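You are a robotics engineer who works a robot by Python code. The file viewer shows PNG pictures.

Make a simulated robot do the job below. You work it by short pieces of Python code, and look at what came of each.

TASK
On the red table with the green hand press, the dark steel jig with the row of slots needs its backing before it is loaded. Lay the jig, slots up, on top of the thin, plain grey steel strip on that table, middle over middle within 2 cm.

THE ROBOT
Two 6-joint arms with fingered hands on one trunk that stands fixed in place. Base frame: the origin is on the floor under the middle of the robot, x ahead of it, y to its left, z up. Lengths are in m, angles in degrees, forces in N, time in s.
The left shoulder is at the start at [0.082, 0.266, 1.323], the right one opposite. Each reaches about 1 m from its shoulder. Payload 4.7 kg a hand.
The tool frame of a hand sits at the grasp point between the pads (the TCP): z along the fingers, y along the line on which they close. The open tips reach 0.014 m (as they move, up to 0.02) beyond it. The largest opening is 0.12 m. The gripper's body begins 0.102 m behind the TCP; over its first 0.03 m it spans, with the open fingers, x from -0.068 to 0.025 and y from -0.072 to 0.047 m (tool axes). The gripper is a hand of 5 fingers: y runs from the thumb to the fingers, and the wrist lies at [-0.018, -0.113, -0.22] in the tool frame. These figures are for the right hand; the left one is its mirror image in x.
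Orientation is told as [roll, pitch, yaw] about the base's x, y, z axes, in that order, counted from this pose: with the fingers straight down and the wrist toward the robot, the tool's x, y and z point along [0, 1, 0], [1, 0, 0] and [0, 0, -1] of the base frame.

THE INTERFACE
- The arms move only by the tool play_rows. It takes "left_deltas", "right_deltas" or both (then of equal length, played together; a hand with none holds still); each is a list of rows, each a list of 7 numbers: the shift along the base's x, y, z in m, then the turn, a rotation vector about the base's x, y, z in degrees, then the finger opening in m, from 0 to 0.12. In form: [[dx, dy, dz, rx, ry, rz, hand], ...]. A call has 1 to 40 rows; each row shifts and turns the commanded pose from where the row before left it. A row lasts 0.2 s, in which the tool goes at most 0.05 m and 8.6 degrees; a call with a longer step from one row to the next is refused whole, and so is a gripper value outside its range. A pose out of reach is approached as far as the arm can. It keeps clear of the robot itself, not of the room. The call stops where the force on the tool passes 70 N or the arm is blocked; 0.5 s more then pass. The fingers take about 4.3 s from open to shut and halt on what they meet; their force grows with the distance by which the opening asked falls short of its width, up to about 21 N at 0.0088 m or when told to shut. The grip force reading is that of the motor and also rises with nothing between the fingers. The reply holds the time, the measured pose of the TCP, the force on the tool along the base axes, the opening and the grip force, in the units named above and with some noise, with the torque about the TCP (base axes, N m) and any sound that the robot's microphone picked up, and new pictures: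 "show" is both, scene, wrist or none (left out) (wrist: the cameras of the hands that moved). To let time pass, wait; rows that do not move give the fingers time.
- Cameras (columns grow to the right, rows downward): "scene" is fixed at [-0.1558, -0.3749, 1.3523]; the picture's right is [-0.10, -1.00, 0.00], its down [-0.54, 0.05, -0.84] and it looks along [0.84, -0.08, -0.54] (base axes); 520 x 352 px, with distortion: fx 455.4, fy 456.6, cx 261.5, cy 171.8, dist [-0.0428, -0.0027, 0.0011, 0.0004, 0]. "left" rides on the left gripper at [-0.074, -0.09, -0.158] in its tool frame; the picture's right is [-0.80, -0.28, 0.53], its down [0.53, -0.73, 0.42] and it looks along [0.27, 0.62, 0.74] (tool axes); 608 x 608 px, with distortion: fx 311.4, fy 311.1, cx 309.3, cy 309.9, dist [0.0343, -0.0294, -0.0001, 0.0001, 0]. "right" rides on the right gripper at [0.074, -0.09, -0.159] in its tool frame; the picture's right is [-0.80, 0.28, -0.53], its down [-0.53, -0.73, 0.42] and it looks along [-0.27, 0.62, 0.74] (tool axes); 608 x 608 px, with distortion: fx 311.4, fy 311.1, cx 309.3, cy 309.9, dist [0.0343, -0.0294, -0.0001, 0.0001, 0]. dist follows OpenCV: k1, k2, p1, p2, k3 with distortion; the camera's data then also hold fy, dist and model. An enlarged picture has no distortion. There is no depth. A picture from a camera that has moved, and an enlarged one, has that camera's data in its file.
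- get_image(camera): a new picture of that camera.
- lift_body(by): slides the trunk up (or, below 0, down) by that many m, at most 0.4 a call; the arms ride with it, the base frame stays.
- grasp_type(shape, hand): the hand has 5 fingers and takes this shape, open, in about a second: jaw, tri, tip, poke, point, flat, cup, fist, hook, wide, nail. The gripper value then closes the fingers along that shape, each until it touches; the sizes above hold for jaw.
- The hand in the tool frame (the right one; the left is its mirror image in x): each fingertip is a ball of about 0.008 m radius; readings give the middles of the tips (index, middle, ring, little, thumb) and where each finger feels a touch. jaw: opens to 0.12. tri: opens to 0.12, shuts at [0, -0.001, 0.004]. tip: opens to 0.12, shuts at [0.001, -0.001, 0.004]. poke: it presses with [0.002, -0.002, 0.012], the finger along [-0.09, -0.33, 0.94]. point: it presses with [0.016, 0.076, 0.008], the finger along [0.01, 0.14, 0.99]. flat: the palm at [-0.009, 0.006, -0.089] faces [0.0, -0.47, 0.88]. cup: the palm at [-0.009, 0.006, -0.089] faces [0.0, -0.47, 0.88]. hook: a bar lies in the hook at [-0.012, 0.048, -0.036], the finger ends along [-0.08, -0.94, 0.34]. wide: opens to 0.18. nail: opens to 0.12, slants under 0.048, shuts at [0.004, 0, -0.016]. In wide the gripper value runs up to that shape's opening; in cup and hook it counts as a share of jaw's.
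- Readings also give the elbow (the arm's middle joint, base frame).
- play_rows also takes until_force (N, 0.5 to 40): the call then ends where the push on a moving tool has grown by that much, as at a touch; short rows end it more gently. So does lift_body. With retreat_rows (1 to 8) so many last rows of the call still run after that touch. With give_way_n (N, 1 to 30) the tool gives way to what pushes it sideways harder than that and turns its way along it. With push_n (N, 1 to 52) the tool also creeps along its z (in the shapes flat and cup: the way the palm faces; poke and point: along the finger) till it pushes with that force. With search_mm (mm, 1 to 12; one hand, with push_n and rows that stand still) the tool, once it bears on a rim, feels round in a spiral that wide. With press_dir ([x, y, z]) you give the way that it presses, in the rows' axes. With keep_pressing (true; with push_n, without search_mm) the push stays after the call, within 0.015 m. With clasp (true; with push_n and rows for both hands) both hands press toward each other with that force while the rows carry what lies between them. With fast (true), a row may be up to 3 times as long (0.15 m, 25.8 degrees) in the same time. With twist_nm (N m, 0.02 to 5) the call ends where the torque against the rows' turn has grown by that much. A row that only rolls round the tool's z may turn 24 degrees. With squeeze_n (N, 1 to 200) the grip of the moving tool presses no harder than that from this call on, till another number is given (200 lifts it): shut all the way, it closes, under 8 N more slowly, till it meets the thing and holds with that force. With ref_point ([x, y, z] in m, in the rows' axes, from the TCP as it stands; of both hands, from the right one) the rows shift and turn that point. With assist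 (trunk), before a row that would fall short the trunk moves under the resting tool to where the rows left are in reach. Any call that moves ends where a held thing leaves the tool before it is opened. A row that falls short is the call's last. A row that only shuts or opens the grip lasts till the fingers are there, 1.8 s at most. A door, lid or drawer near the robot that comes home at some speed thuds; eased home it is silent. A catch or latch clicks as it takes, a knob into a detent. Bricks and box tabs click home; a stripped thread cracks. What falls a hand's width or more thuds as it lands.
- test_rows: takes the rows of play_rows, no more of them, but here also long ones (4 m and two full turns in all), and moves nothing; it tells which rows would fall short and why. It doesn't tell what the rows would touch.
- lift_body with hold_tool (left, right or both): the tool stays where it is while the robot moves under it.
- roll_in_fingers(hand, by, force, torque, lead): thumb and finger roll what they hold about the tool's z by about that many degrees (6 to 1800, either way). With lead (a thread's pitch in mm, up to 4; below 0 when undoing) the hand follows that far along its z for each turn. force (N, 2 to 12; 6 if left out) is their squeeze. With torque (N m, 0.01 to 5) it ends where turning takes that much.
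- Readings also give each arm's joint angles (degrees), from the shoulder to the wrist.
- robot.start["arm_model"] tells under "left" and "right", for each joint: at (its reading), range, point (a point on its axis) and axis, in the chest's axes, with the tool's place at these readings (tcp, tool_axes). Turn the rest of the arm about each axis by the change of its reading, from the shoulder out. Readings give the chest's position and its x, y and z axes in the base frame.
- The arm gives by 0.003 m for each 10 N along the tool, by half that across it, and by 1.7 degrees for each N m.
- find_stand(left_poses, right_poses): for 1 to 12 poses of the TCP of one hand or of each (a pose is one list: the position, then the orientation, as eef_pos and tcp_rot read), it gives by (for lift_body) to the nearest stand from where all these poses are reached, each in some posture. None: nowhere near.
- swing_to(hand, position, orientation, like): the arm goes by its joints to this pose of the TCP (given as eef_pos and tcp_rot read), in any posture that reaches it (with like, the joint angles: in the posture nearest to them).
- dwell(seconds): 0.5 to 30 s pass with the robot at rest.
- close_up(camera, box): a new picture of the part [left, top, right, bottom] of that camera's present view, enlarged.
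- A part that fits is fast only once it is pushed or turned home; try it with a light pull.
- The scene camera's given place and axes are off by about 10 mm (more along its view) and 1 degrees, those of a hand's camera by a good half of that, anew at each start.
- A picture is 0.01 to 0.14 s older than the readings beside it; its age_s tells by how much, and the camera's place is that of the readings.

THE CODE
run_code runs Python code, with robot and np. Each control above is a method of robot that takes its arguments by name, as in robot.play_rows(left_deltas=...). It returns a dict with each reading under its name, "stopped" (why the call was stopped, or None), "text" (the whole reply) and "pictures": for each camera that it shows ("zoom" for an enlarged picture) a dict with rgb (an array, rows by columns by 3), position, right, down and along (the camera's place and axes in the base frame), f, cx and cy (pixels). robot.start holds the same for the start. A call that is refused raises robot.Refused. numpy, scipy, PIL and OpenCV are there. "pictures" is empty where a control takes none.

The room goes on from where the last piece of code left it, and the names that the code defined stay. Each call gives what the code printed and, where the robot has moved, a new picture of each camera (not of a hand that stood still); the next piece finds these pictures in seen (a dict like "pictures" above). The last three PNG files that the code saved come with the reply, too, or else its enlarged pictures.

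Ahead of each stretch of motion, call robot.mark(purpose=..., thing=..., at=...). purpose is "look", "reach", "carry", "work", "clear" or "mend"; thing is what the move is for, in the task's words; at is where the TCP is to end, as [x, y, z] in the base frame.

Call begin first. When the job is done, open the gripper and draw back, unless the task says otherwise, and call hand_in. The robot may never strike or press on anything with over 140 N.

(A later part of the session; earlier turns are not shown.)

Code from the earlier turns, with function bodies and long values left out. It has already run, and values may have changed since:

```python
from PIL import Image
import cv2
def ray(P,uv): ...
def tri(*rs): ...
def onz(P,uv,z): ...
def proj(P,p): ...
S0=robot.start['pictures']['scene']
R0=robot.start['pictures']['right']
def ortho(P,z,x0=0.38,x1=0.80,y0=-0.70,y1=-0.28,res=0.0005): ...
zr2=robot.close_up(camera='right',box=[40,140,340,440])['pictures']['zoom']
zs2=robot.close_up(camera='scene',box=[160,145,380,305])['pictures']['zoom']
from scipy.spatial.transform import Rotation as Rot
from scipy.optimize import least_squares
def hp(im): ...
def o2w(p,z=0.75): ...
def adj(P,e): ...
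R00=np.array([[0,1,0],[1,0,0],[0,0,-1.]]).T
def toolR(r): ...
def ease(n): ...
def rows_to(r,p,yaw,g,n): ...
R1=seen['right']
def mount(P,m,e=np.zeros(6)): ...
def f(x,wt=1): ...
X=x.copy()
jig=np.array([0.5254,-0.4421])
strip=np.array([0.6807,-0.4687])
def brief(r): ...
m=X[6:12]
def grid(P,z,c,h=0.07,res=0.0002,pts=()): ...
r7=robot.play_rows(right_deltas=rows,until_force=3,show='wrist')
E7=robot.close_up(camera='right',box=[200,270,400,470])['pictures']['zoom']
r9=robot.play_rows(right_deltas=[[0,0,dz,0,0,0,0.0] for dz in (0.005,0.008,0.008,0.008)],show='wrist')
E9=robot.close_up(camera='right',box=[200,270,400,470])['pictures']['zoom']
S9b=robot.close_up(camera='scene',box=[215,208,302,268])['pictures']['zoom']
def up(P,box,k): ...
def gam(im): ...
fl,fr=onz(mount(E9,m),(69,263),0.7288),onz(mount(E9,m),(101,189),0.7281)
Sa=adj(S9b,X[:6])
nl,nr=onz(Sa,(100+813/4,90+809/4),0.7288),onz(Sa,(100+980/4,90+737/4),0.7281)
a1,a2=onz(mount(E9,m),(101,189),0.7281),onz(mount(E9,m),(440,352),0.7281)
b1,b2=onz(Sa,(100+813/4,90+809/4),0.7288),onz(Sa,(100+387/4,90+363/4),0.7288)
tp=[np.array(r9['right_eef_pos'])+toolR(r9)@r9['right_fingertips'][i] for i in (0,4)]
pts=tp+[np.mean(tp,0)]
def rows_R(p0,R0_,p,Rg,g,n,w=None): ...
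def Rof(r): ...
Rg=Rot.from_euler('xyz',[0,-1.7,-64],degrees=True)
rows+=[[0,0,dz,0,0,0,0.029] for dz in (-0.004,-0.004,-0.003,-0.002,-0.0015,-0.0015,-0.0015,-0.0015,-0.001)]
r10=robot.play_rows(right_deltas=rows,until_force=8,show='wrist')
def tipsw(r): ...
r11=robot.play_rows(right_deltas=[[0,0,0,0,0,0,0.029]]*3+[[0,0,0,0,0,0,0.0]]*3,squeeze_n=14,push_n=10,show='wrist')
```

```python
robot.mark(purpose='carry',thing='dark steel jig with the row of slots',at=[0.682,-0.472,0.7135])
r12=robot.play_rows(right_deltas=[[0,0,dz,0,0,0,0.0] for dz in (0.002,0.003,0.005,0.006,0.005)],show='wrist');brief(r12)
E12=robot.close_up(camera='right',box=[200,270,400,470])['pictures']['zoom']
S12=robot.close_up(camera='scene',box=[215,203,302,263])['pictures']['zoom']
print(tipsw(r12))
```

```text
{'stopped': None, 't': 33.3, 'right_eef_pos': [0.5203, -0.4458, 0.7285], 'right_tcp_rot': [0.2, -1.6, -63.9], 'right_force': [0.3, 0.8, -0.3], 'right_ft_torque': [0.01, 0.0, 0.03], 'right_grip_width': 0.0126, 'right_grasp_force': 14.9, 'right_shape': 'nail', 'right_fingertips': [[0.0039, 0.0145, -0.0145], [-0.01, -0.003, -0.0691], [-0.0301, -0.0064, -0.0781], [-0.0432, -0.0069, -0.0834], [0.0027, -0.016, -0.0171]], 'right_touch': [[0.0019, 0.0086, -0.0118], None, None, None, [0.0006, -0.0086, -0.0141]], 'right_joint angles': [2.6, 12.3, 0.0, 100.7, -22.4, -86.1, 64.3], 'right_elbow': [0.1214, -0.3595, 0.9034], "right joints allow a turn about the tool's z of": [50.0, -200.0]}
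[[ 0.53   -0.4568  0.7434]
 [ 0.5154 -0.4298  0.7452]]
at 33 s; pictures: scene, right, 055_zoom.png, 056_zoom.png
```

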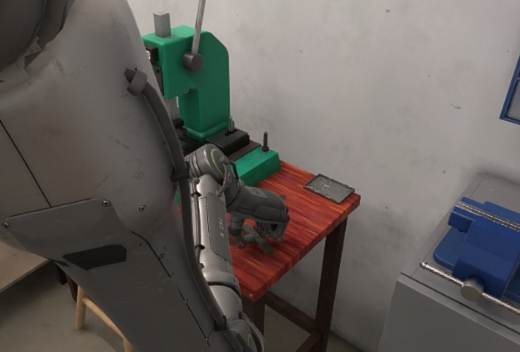

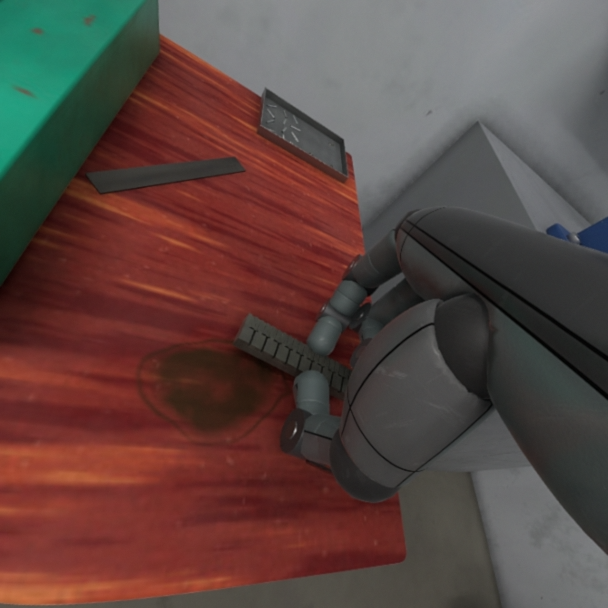

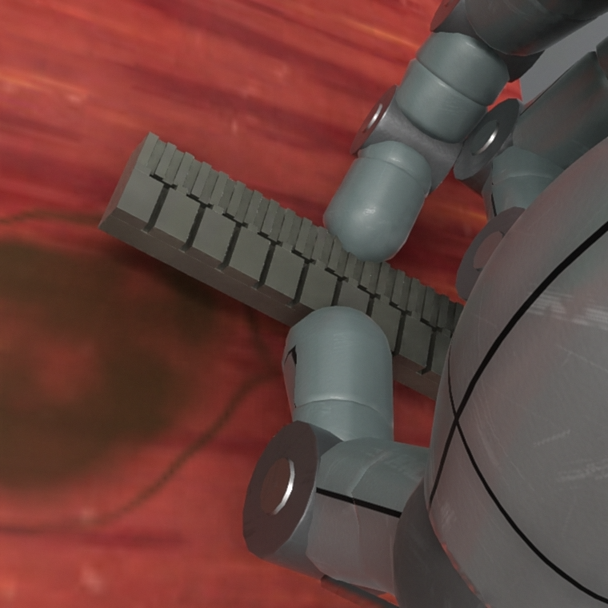

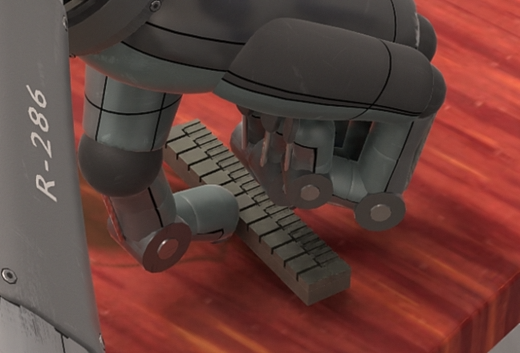

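```python
R12=seen['right']
Sa=adj(S12,X[:6]);Ea=mount(E12,m)
def totool(r,p): return toolR(r).T@(np.array(p)-r['right_eef_pos'])
print(totool(r12,tri(ray(Ea,(150,131)),ray(Sa,(198,119)))[0]),tri(ray(Ea,(150,131)),ray(Sa,(198,119))))
for P,uv,z in((Ea,(115,205),.7445),(Ea,(150,131),.7432),(Sa,(308,286),.7445),(Sa,(350,270),.7432)): print(totool(r12,onz(P,uv,z)))
G12=robot.close_up(camera='right',box=[280,200,440,360])['pictures']['zoom']
Image.fromarray(gam(G12['rgb'])).save('a.png')
# press base
Ra=mount(R0,m,X[13:19]);Sa0=adj(S0,X[:6])
def o2px(P,p,z): return proj(P,o2w(p,z))
for nm,ps,pr in (('top corner',(78,258),(70,343)),('bottom corner',(84,380),(111,409)),('far bottom',(478,24),(483,64))):
    print(nm,*tri(ray(adj(zs2,X[:6]),o2px(zs2,ps,.75)),ray(mount(zr2,m,X[13:19]),o2px(zr2,pr,.75))))
Image.fromarray(np.hstack([grid(mount(R12,m),0.7205,strip,h=0.1,res=0.0003,pts=[strip]),grid(mount(R1,m,X[19:25]),0.7205,strip,h=0.1,res=0.0003,pts=[strip])])).save('o.png')
```

```text
[ 0.0492  0.006  -0.0137] (array([ 0.5669, -0.4292,  0.7425]), [np.float64(0.0003731747213414906), np.float64(0.0003731747213414819)])
[ 0.0489 -0.0113 -0.0162]
[ 0.0493  0.006  -0.0144]
[-0.0435 -0.0068 -0.0163]
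[-0.0429  0.0098 -0.0146]
top corner [ 0.6163 -0.3306  0.7661] [np.float64(0.0006208406619398219), np.float64(0.0006208406619398575)]
bottom corner [ 0.6161 -0.3302  0.7208] [np.float64(0.00022165868151574066), np.float64(0.00022165868151577902)]
far bottom [ 0.8037 -0.5306  0.7204] [np.float64(0.0008567553221168481), np.float64(0.0008567553221164322)]
at 33 s; pictures: a.png, o.png
```

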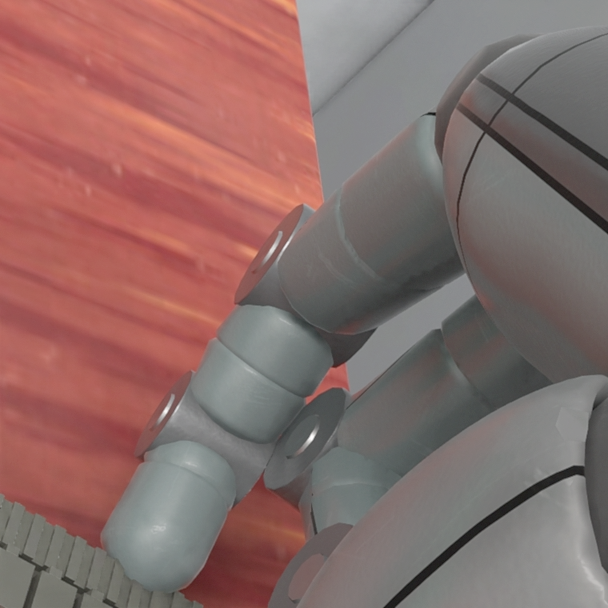

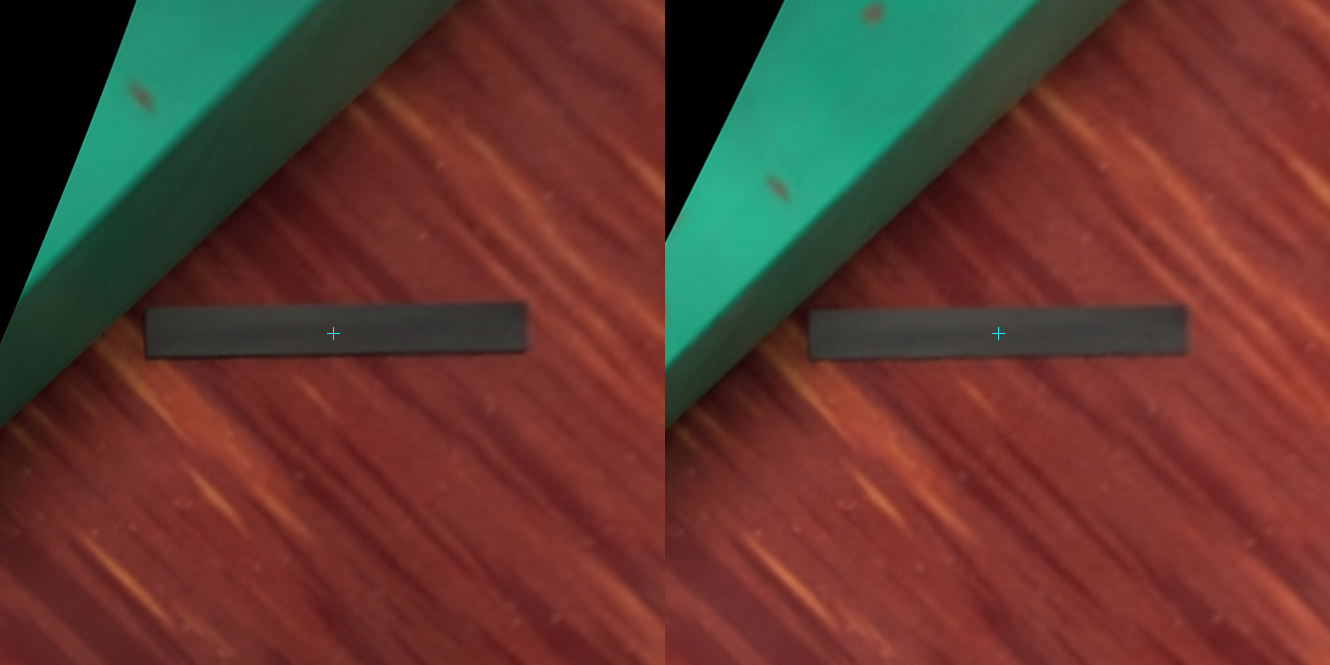

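```python
def tool_on_x(r,P,uv,x):
    o,d=ray(mount(P,m),uv); o=totool(r,o); d=toolR(r).T@d
    return o+d*(x-o[0])/d[0]
for x_ in (0.013,0.016,0.019,0.022):
    print(x_,'DIP',tool_on_x(r12,G12,(164,412),x_),'PIP',tool_on_x(r12,G12,(268,252),x_),'PIP rim',tool_on_x(r12,G12,(303,204),x_),tool_on_x(r12,G12,(236,302),x_))
    print('   open DIP',tool_on_x(r7,E7,(398,88),x_),'PIP',tool_on_x(r10,r10['pictures']['right'],(360,258),x_))
print('tip',tool_on_x(r12,G12,(157,540),0.004))
# DIP barrel: both end faces
for x_ in (-0.002,-0.005,-0.008): print(x_,tool_on_x(r7,E7,(507,107),x_))
```

```text
0.013 DIP [ 0.013   0.0305 -0.0235] PIP [ 0.013   0.0547 -0.0422] PIP rim [ 0.013   0.0609 -0.0491] [ 0.013   0.047  -0.0365]
   open DIP [ 0.013   0.0295 -0.0364] PIP [ 0.013   0.0527 -0.0528]
0.016 DIP [ 0.016   0.0243 -0.0305] PIP [ 0.016   0.0472 -0.0482] PIP rim [ 0.016   0.053  -0.0547] [ 0.016   0.0398 -0.0428]
   open DIP [ 0.016  0.023 -0.043] PIP [ 0.016   0.0452 -0.0583]
0.019 DIP [ 0.019   0.018  -0.0375] PIP [ 0.019   0.0396 -0.0542] PIP rim [ 0.019   0.0452 -0.0604] [ 0.019   0.0327 -0.0491]
   open DIP [ 0.019   0.0165 -0.0496] PIP [ 0.019   0.0376 -0.0638]
0.022 DIP [ 0.022   0.0118 -0.0445] PIP [ 0.022   0.0321 -0.0602] PIP rim [ 0.022   0.0374 -0.066 ] [ 0.022   0.0256 -0.0554]
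   open DIP [ 0.022   0.01   -0.0562] PIP [ 0.022   0.0301 -0.0693]
tip [ 0.004   0.0138 -0.0165]
-0.002 [-0.002   0.027  -0.0509]
-0.005 [-0.005   0.032  -0.0463]
-0.008 [-0.008   0.037  -0.0417]
at 33 s; pictures: none, as the robot has not moved
```

```python
robot.mark(purpose='carry',thing='dark steel jig with the row of slots',at=[0.6806,-0.4807,0.7145])
Rp=Rot.from_euler('xyz',[0.2,-2.0,-3],degrees=True)
n=16
rows=np.array(rows_R(r12['right_eef_pos'],Rof(r12),[0.6775,-0.482,0.727],Rp,0.0,n))
rows[:,2]+=np.diff(0.008*np.sin(np.linspace(0,np.pi,n+1)))
t=robot.test_rows(right_deltas=rows.tolist()+[[0.003,0,-0.015,0,0,0,0]]);print(t['text'])
if 'every row is in reach' in t['text']:
    r13=robot.play_rows(right_deltas=rows.tolist(),show='wrist');brief(r13)
    E13=robot.close_up(camera='right',box=[180,230,420,470])['pictures']['zoom']
    S13=robot.close_up(camera='scene',box=[220,160,307,220])['pictures']['zoom']
```

```text
every row is in reach
right fingertips at the last pose, as now bent (base frame): [[0.694, -0.478, 0.727], [0.675, -0.491, 0.781], [0.67, -0.511, 0.789], [0.668, -0.525, 0.795], [0.664, -0.477, 0.728]]
{'stopped': None, 't': 37.0, 'right_eef_pos': [0.6785, -0.4826, 0.7239], 'right_tcp_rot': [0.1, -1.9, -3.1], 'right_force': [0.4, -0.4, -0.6], 'right_ft_torque': [-0.02, 0.02, -0.01], 'right_grip_width': 0.0122, 'right_grasp_force': 13.5, 'right_shape': 'nail', 'right_fingertips': [[0.004, 0.0138, -0.0146], [-0.01, -0.003, -0.0691], [-0.0301, -0.0064, -0.0781], [-0.0432, -0.0069, -0.0834], [0.0023, -0.0171, -0.0166]], 'right_touch': [[0.0017, 0.0066, -0.0118], None, None, None, [0.0012, -0.0102, -0.0129]], 'right_joint angles': [16.7, 28.1, 0.0, 72.7, 27.6, -51.5, 0.1], 'right_elbow': [0.2242, -0.4612, 0.9692], "right joints allow a turn about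 the tool's z of": [120.0, -70.0]}
at 37 s; pictures: scene, right, 061_zoom.png, 062_zoom.png
```

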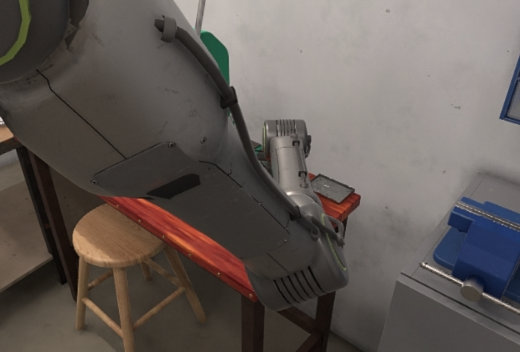

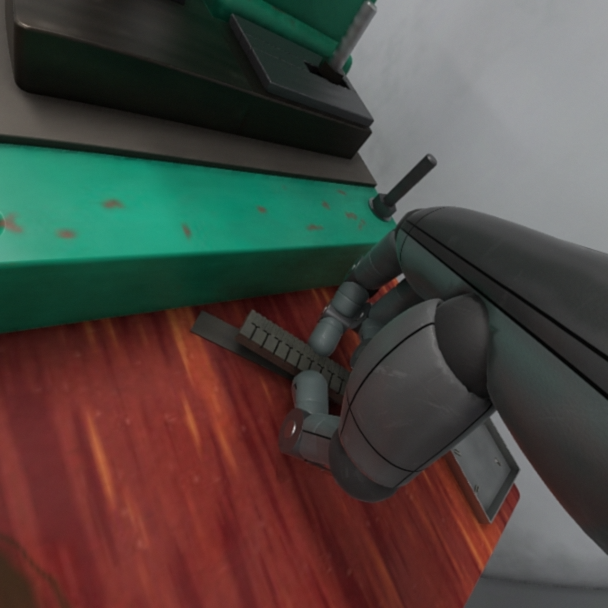

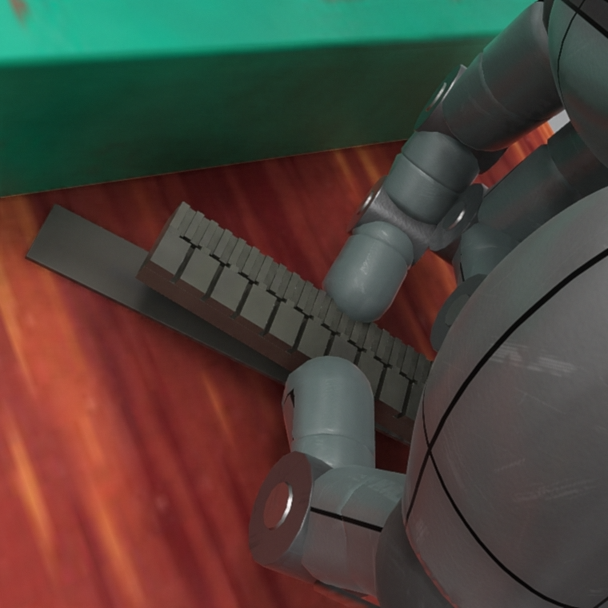

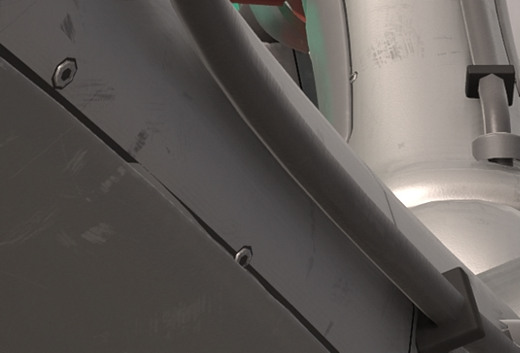

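```python
Ea=mount(E13,m)
print('strip',[onz(Ea,u,0.7213) for u in((26,256),(54,204),(285,381))])
zj=0.7239+0.0145
print('jig',onz(Ea,(152,261),zj+0.0005),onz(Ea,(183,201),zj-0.0005),onz(Ea,(405,412),zj+0.0005),onz(Ea,(430,363),zj-0.0005))
print('press edge',[ (onz(Ea,u,0.7205)[:2]-[0.6161,-0.3302])@[0.730,0.683] for u in((5,196),(400,141))])
print(tipsw(r13))
```

```text
strip [array([ 0.672 , -0.4131,  0.7213]), array([ 0.6865, -0.4128,  0.7213]), array([ 0.6735, -0.4791,  0.7213])]
jig [ 0.6748 -0.4348  0.7389] [ 0.6928 -0.4358  0.7379] [ 0.6711 -0.5026  0.7389] [ 0.6871 -0.5081  0.7379]
press edge [np.float64(-0.0009875499270294303), np.float64(-0.001473737379868515)]
[[ 0.692  -0.4794  0.739 ]
 [ 0.661  -0.4794  0.7399]]
at 37 s; pictures: none, as the robot has not moved
```

```python
H13=robot.close_up(camera='right',box=[200,270,400,470])['pictures']['zoom']
print(H13['f'],H13['cx'],H13['cy'],E12['f'],E12['cx'],E12['cy'])
Image.fromarray(gam(np.hstack([up(E12,(80,100,480,420),2),up(H13,(80,100,480,420),2)]))).save('a.png')
# photometric fit of the rigid motion of the jig's top between the two hand views (tool frame)
mk=np.zeros((608,608),'u1')
cv2.fillPoly(mk,[np.int32([[113,207],[149,128],[322,226],[340,265],[395,275],[455,306],[438,372],[395,350],[385,310],[340,300],[300,302]])],1)
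vv,uu=np.nonzero(mk);uu=uu[::3];vv=vv[::3]
def intool(r,P):
    Q=mount(P,m);T=toolR(r).T
    Q['position']=totool(r,Q['position'])
    for k in('right','down','along'):Q[k]=T@Q[k]
    return Q
Ct=intool(r12,E12)
P3=np.array([onz(Ct,(u,v),-0.015) for u,v in zip(uu,vv)])
from scipy.ndimage import map_coordinates
def feat(P,s):
    g=P['rgb'][...,1].astype('f4');return (cv2.GaussianBlur(g,(0,0),s)/cv2.GaussianBlur(g,(0,0),12))
c0=np.array([0.002,0,-0.013])
def res(e,ga,gb):
    Q=Rot.from_rotvec(e[3:],degrees=True).apply(P3-c0)+c0+e[:3]/1000-Ct['position']
    d=Q@Ct['along'];u=H13['cx']+H13['f']*(Q@Ct['right'])/d;v=H13['cy']+H13['f']*(Q@Ct['down'])/d
    return map_coordinates(gb,[v,u],order=1)-ga[vv,uu]
for e0 in ([0,0,0,0,4,0],[0,0,0,0,0,3]):
    e=np.array(e0,float)
    for s_ in (4,2,1):
        s=least_squares(res,e,args=(feat(E12,s_).astype(float),feat(H13,s_).astype(float)),loss='soft_l1',f_scale=0.05);e=s.x
    print(e,s.cost)
cs=np.array([[0.0489,-0.0113,-0.0158],[0.0492,0.006,-0.014],[-0.0435,-0.0068,-0.016],[-0.0429,0.0098,-0.0143]])
cw=(Rot.from_rotvec(e[3:],degrees=True).apply(cs-c0)+c0+e[:3]/1000)@toolR(r13).T+r13['right_eef_pos'];print(cw,cw.mean(0))
```

```text
950.2 332.1 122.0 950.2 332.1 122.0
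[-0.0795  0.2092  0.5357 -1.3393 -0.7779  4.4554] 9.479747326838075
[-0.0795  0.2092  0.5357 -1.3393 -0.7779  4.4554] 9.47974732640035
[[ 0.6732 -0.4327  0.7381]
 [ 0.6905 -0.4347  0.7373]
 [ 0.6655 -0.5249  0.7394]
 [ 0.6821 -0.5265  0.7386]] [ 0.6778 -0.4797  0.7383]
at 37 s; pictures: a.png
```

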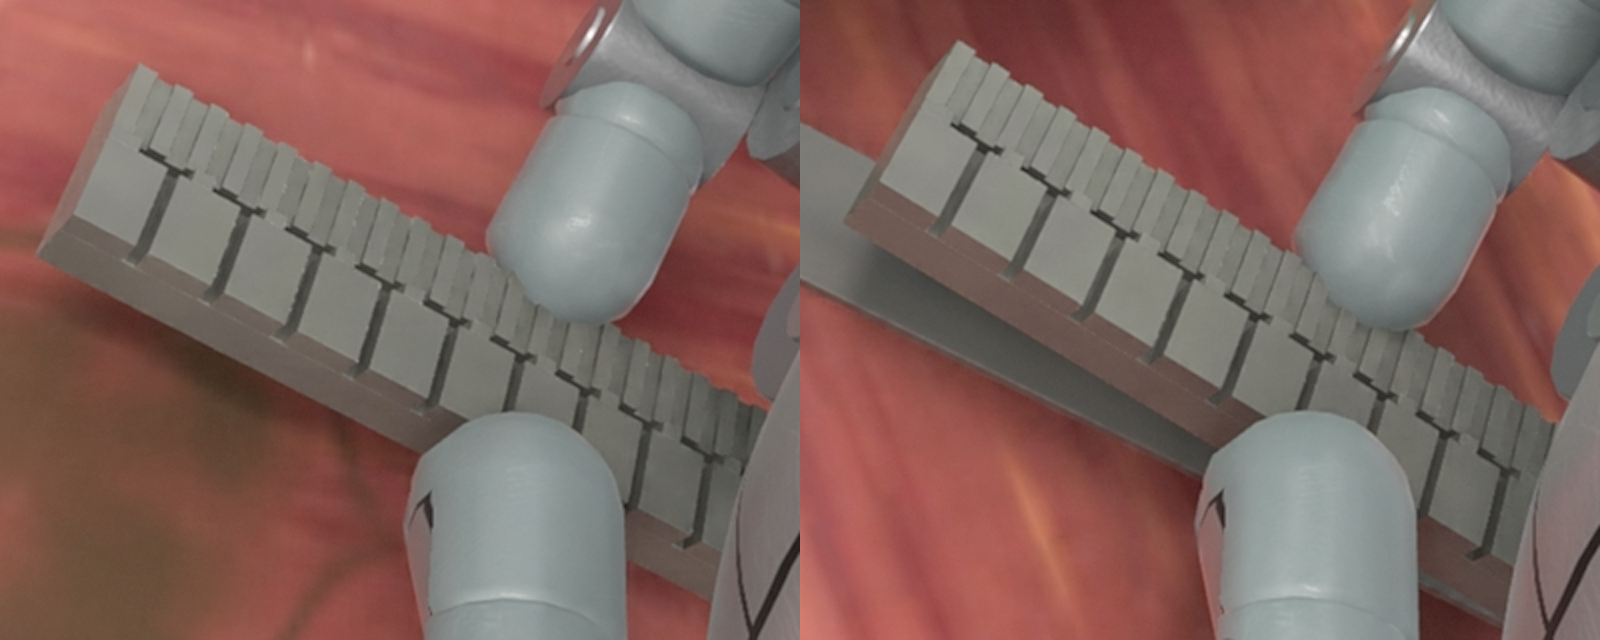

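```python
robot.mark(purpose='carry',thing='dark steel jig with the row of slots',at=[0.6797,-0.483,0.7145])
rows=[[0.0004,-0.0001,-0.0015,0,0,1.3,0.0]]*3+[[0,0,-0.0015,0,0,0,0.0]]*2+[[0,0,-0.001,0,0,0,0.0]]*6
r14=robot.play_rows(right_deltas=rows,until_force=2,show='wrist');brief(r14)
E14=robot.close_up(camera='right',box=[180,230,420,470])['pictures']['zoom']
Image.fromarray(gam(np.hstack([grid(mount(E14,m),0.7213,strip,pts=[strip]),grid(mount(E14,m),0.7295,strip,pts=[strip])]))).save('o.png')
Image.fromarray(gam(E14['rgb'])).save('a.png')
```

```text
{'stopped': None, 't': 39.5, 'right_eef_pos': [0.6786, -0.4828, 0.714], 'right_tcp_rot': [0.2, -1.8, 0.7], 'right_force': [-0.4, -0.8, 0.2], 'right_ft_torque': [-0.03, 0.0, 0.0], 'right_grip_width': 0.0123, 'right_grasp_force': 14.6, 'right_shape': 'nail', 'right_fingertips': [[0.004, 0.0138, -0.0146], [-0.01, -0.003, -0.0691], [-0.0301, -0.0064, -0.0781], [-0.0432, -0.0069, -0.0834], [0.0047, -0.0161, -0.0175]], 'right_touch': [[0.0011, 0.0076, -0.0126], None, None, None, [0.0015, -0.0099, -0.0133]], 'right_joint angles': [17.3, 28.3, 0.0, 69.4, 32.2, -49.4, -6.9], 'right_elbow': [0.2332, -0.4584, 0.9726], "right joints allow a turn about the tool's z of": [120.0, -60.0]}
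at 40 s; pictures: scene, right, o.png, a.png
```

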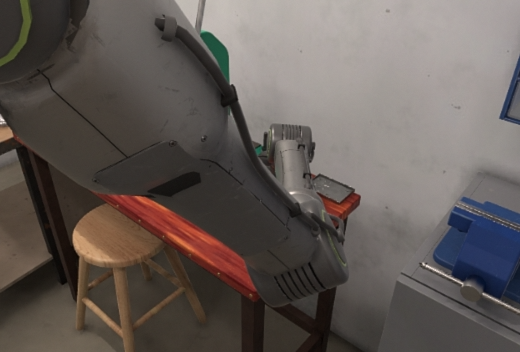

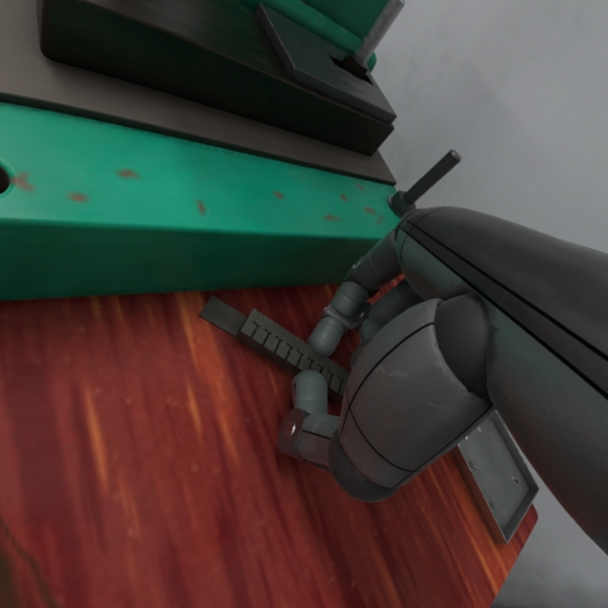

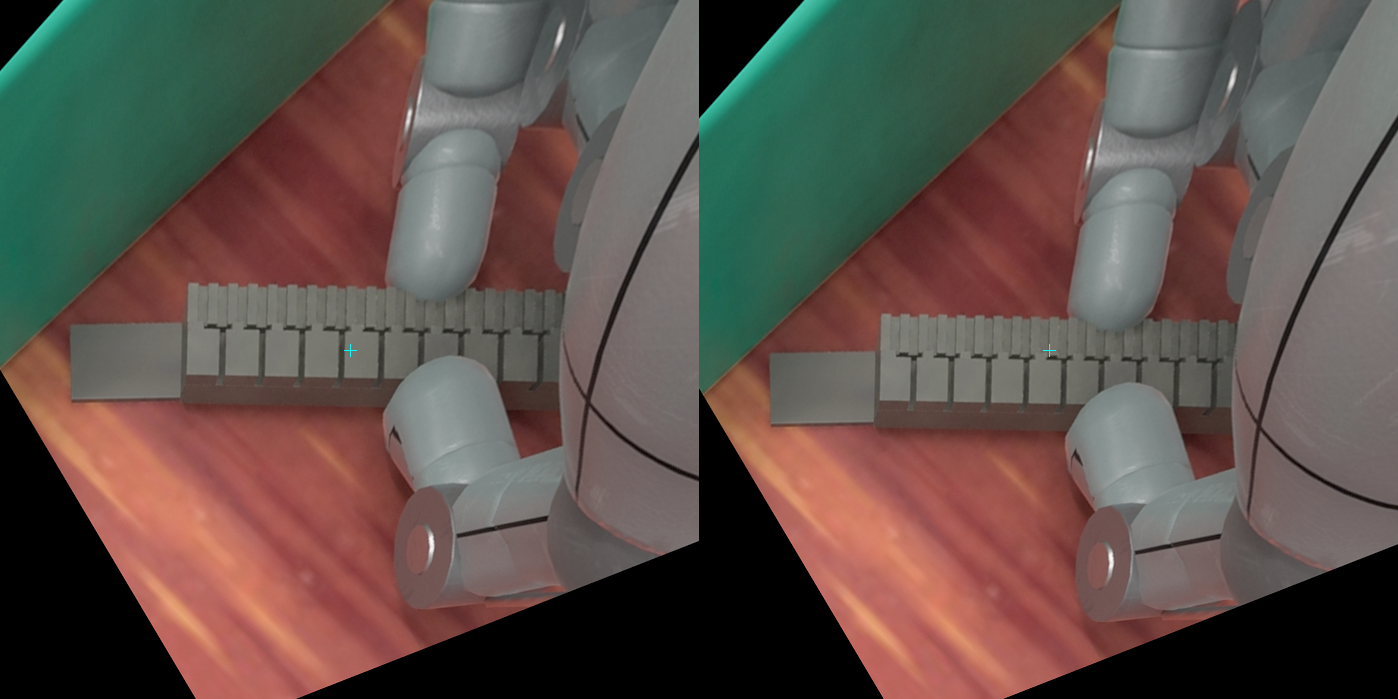

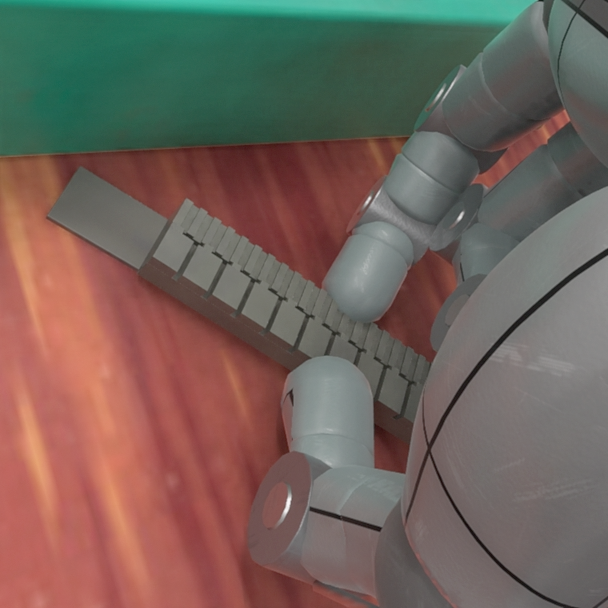

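```python
robot.mark(purpose='clear',thing='dark steel jig with the row of slots',at=[0.58,-0.56,0.88])
r15=robot.play_rows(right_deltas=[[0,0,0,0,0,0,0.026]],show='wrist');brief(r15)
E15=robot.close_up(camera='right',box=[180,230,420,470])['pictures']['zoom']
Image.fromarray(gam(E15['rgb'])).save('a.png')
```

```text
{'stopped': None, 't': 41.2, 'right_eef_pos': [0.6802, -0.4821, 0.7137], 'right_tcp_rot': [0.2, -1.7, 0.7], 'right_force': [-0.1, -0.2, 0.6], 'right_mean force': [-0.09, -0.14, 0.78], 'right_ft_torque': [-0.02, 0.02, -0.01], 'right_grip_width': 0.0274, 'right_grasp_force': 0.0, 'right_shape': 'nail', 'right_fingertips': [[0.003, 0.0216, -0.0153], [-0.0106, -0.005, -0.0569], [-0.0295, -0.0078, -0.0677], [-0.0432, -0.0094, -0.0737], [0.003, -0.0228, -0.0164]], 'right_touch': [None, None, None, None, [0.0027, -0.0229, -0.0072]], 'right_joint angles': [17.3, 28.2, 0.0, 69.3, 32.2, -49.4, -7.0], 'right_elbow': [0.2332, -0.4584, 0.9726], "right joints allow a turn about the tool's z of": [120.0, -60.0]}
at 41 s; pictures: scene, right, a.png
```

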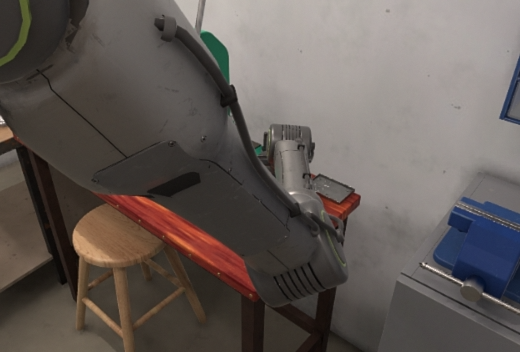

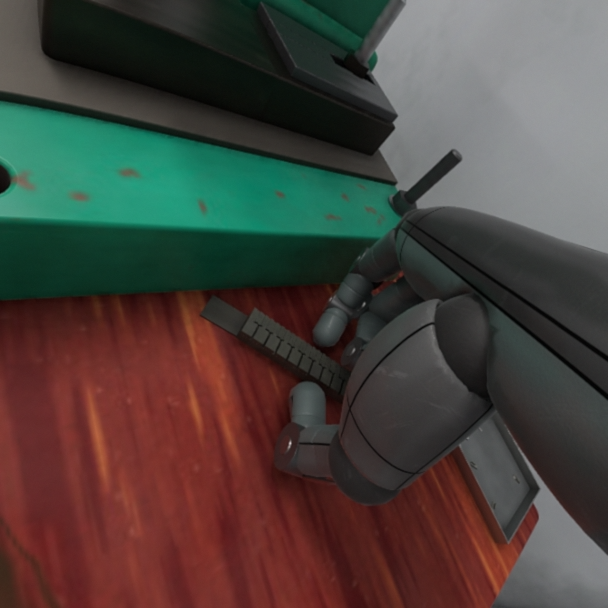

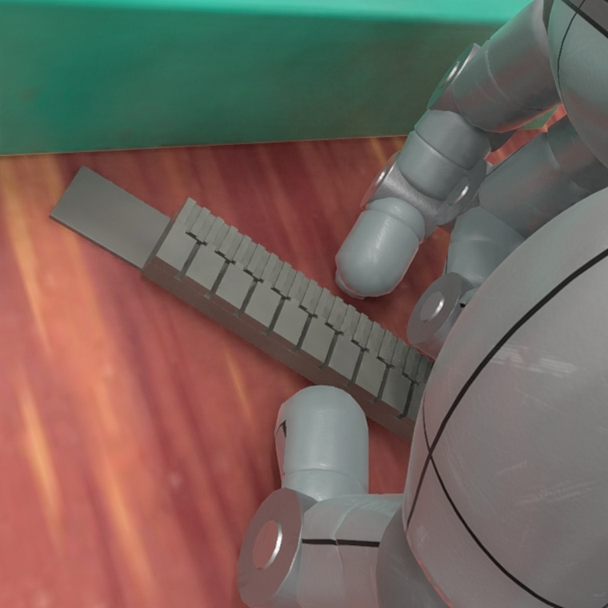

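```python
rows=[[0,0,0.005,0,0,0,0.026],[-0.0005,-0.001,0.012,0,0,0,0.026],[-0.002,-0.002,0.02,0,0,0,0.026],[-0.006,-0.005,0.024,0,0,0,0.026]]
rest=np.array([0.58,-0.56,0.88])-np.array(r15['right_eef_pos'])-np.sum(rows,0)[:3]
wxy=np.array([1,1.4,1.7,1.8,1.8,1.7,1.4,1.1,.7,.3]);wz=np.array([2.4,2.2,1.9,1.5,1.1,.8,.5,.3,.15,.05])
rows+=[[float(rest[0]*a),float(rest[1]*a),float(rest[2]*b),0,0,0,0.09] for a,b in zip(wxy/wxy.sum(),wz/wz.sum())]
t=robot.test_rows(right_deltas=rows);print(t['text'])
if 'every row is in reach' in t['text']:
    r16=robot.play_rows(right_deltas=rows,show='wrist');brief(r16)
    u,v=proj(r16['pictures']['right'],[*strip,0.725])
    E16=robot.close_up(camera='right',box=[int(u-75),int(v-75),int(u+75),int(v+75)])['pictures']['zoom']
    Image.fromarray(gam(np.hstack([grid(mount(E16,m),0.7213,strip,pts=[strip]),grid(mount(E16,m),0.7295,strip,pts=[strip])]))).save('o.png')
    Image.fromarray(gam(E16['rgb'])).save('a.png')
```

```text
every row is in reach
right fingertips at the last pose, as now bent (base frame): [[0.6, -0.556, 0.895], [0.572, -0.571, 0.936], [0.569, -0.59, 0.947], [0.567, -0.603, 0.953], [0.555, -0.557, 0.896]]
{'stopped': None, 't': 44.9, 'right_eef_pos': [0.5788, -0.5606, 0.8796], 'right_tcp_rot': [0.2, -1.8, 0.7], 'right_force': [0.6, -0.2, 0.4], 'right_ft_torque': [0.02, -0.01, 0.02], 'right_grip_width': 0.0925, 'right_grasp_force': 0.0, 'right_shape': 'nail', 'right_fingertips': [[0.0, 0.0533, 0.005], [-0.011, -0.0041, -0.0554], [-0.0298, -0.0077, -0.066], [-0.0432, -0.0094, -0.0737], [0.0002, -0.0561, 0.0042]], 'right_joint angles': [4.3, 52.4, 0.0, 99.5, 47.5, -61.2, 9.3], 'right_elbow': [0.1298, -0.602, 1.063], "right joints allow a turn about the tool's z of": [90.0, -110.0]}
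at 45 s; pictures: scene, right, o.png, a.png
```

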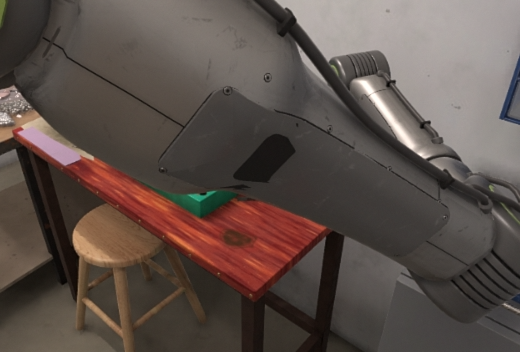

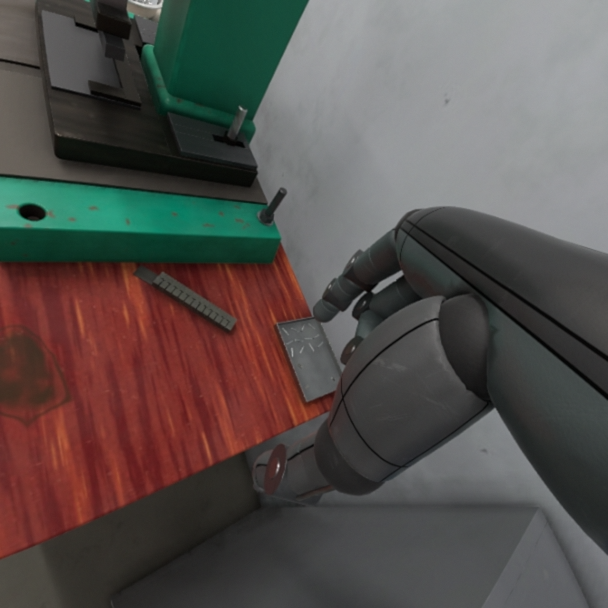

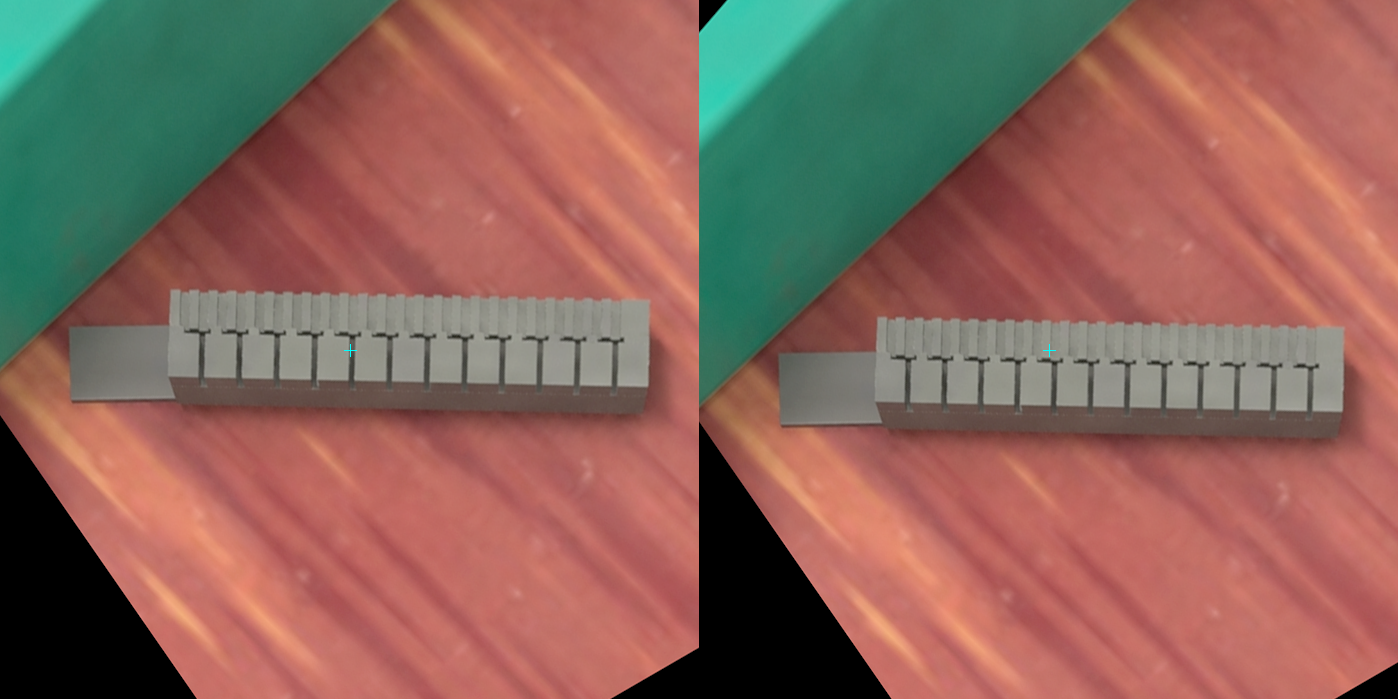

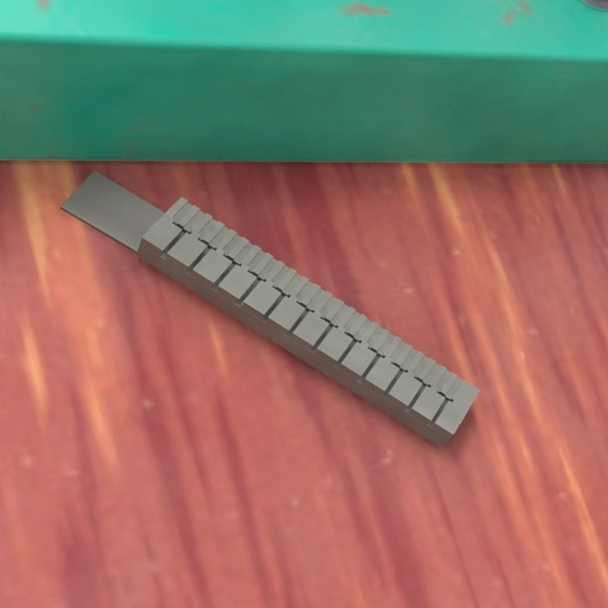

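Request:
hand_in()

```text
Handed in.
```

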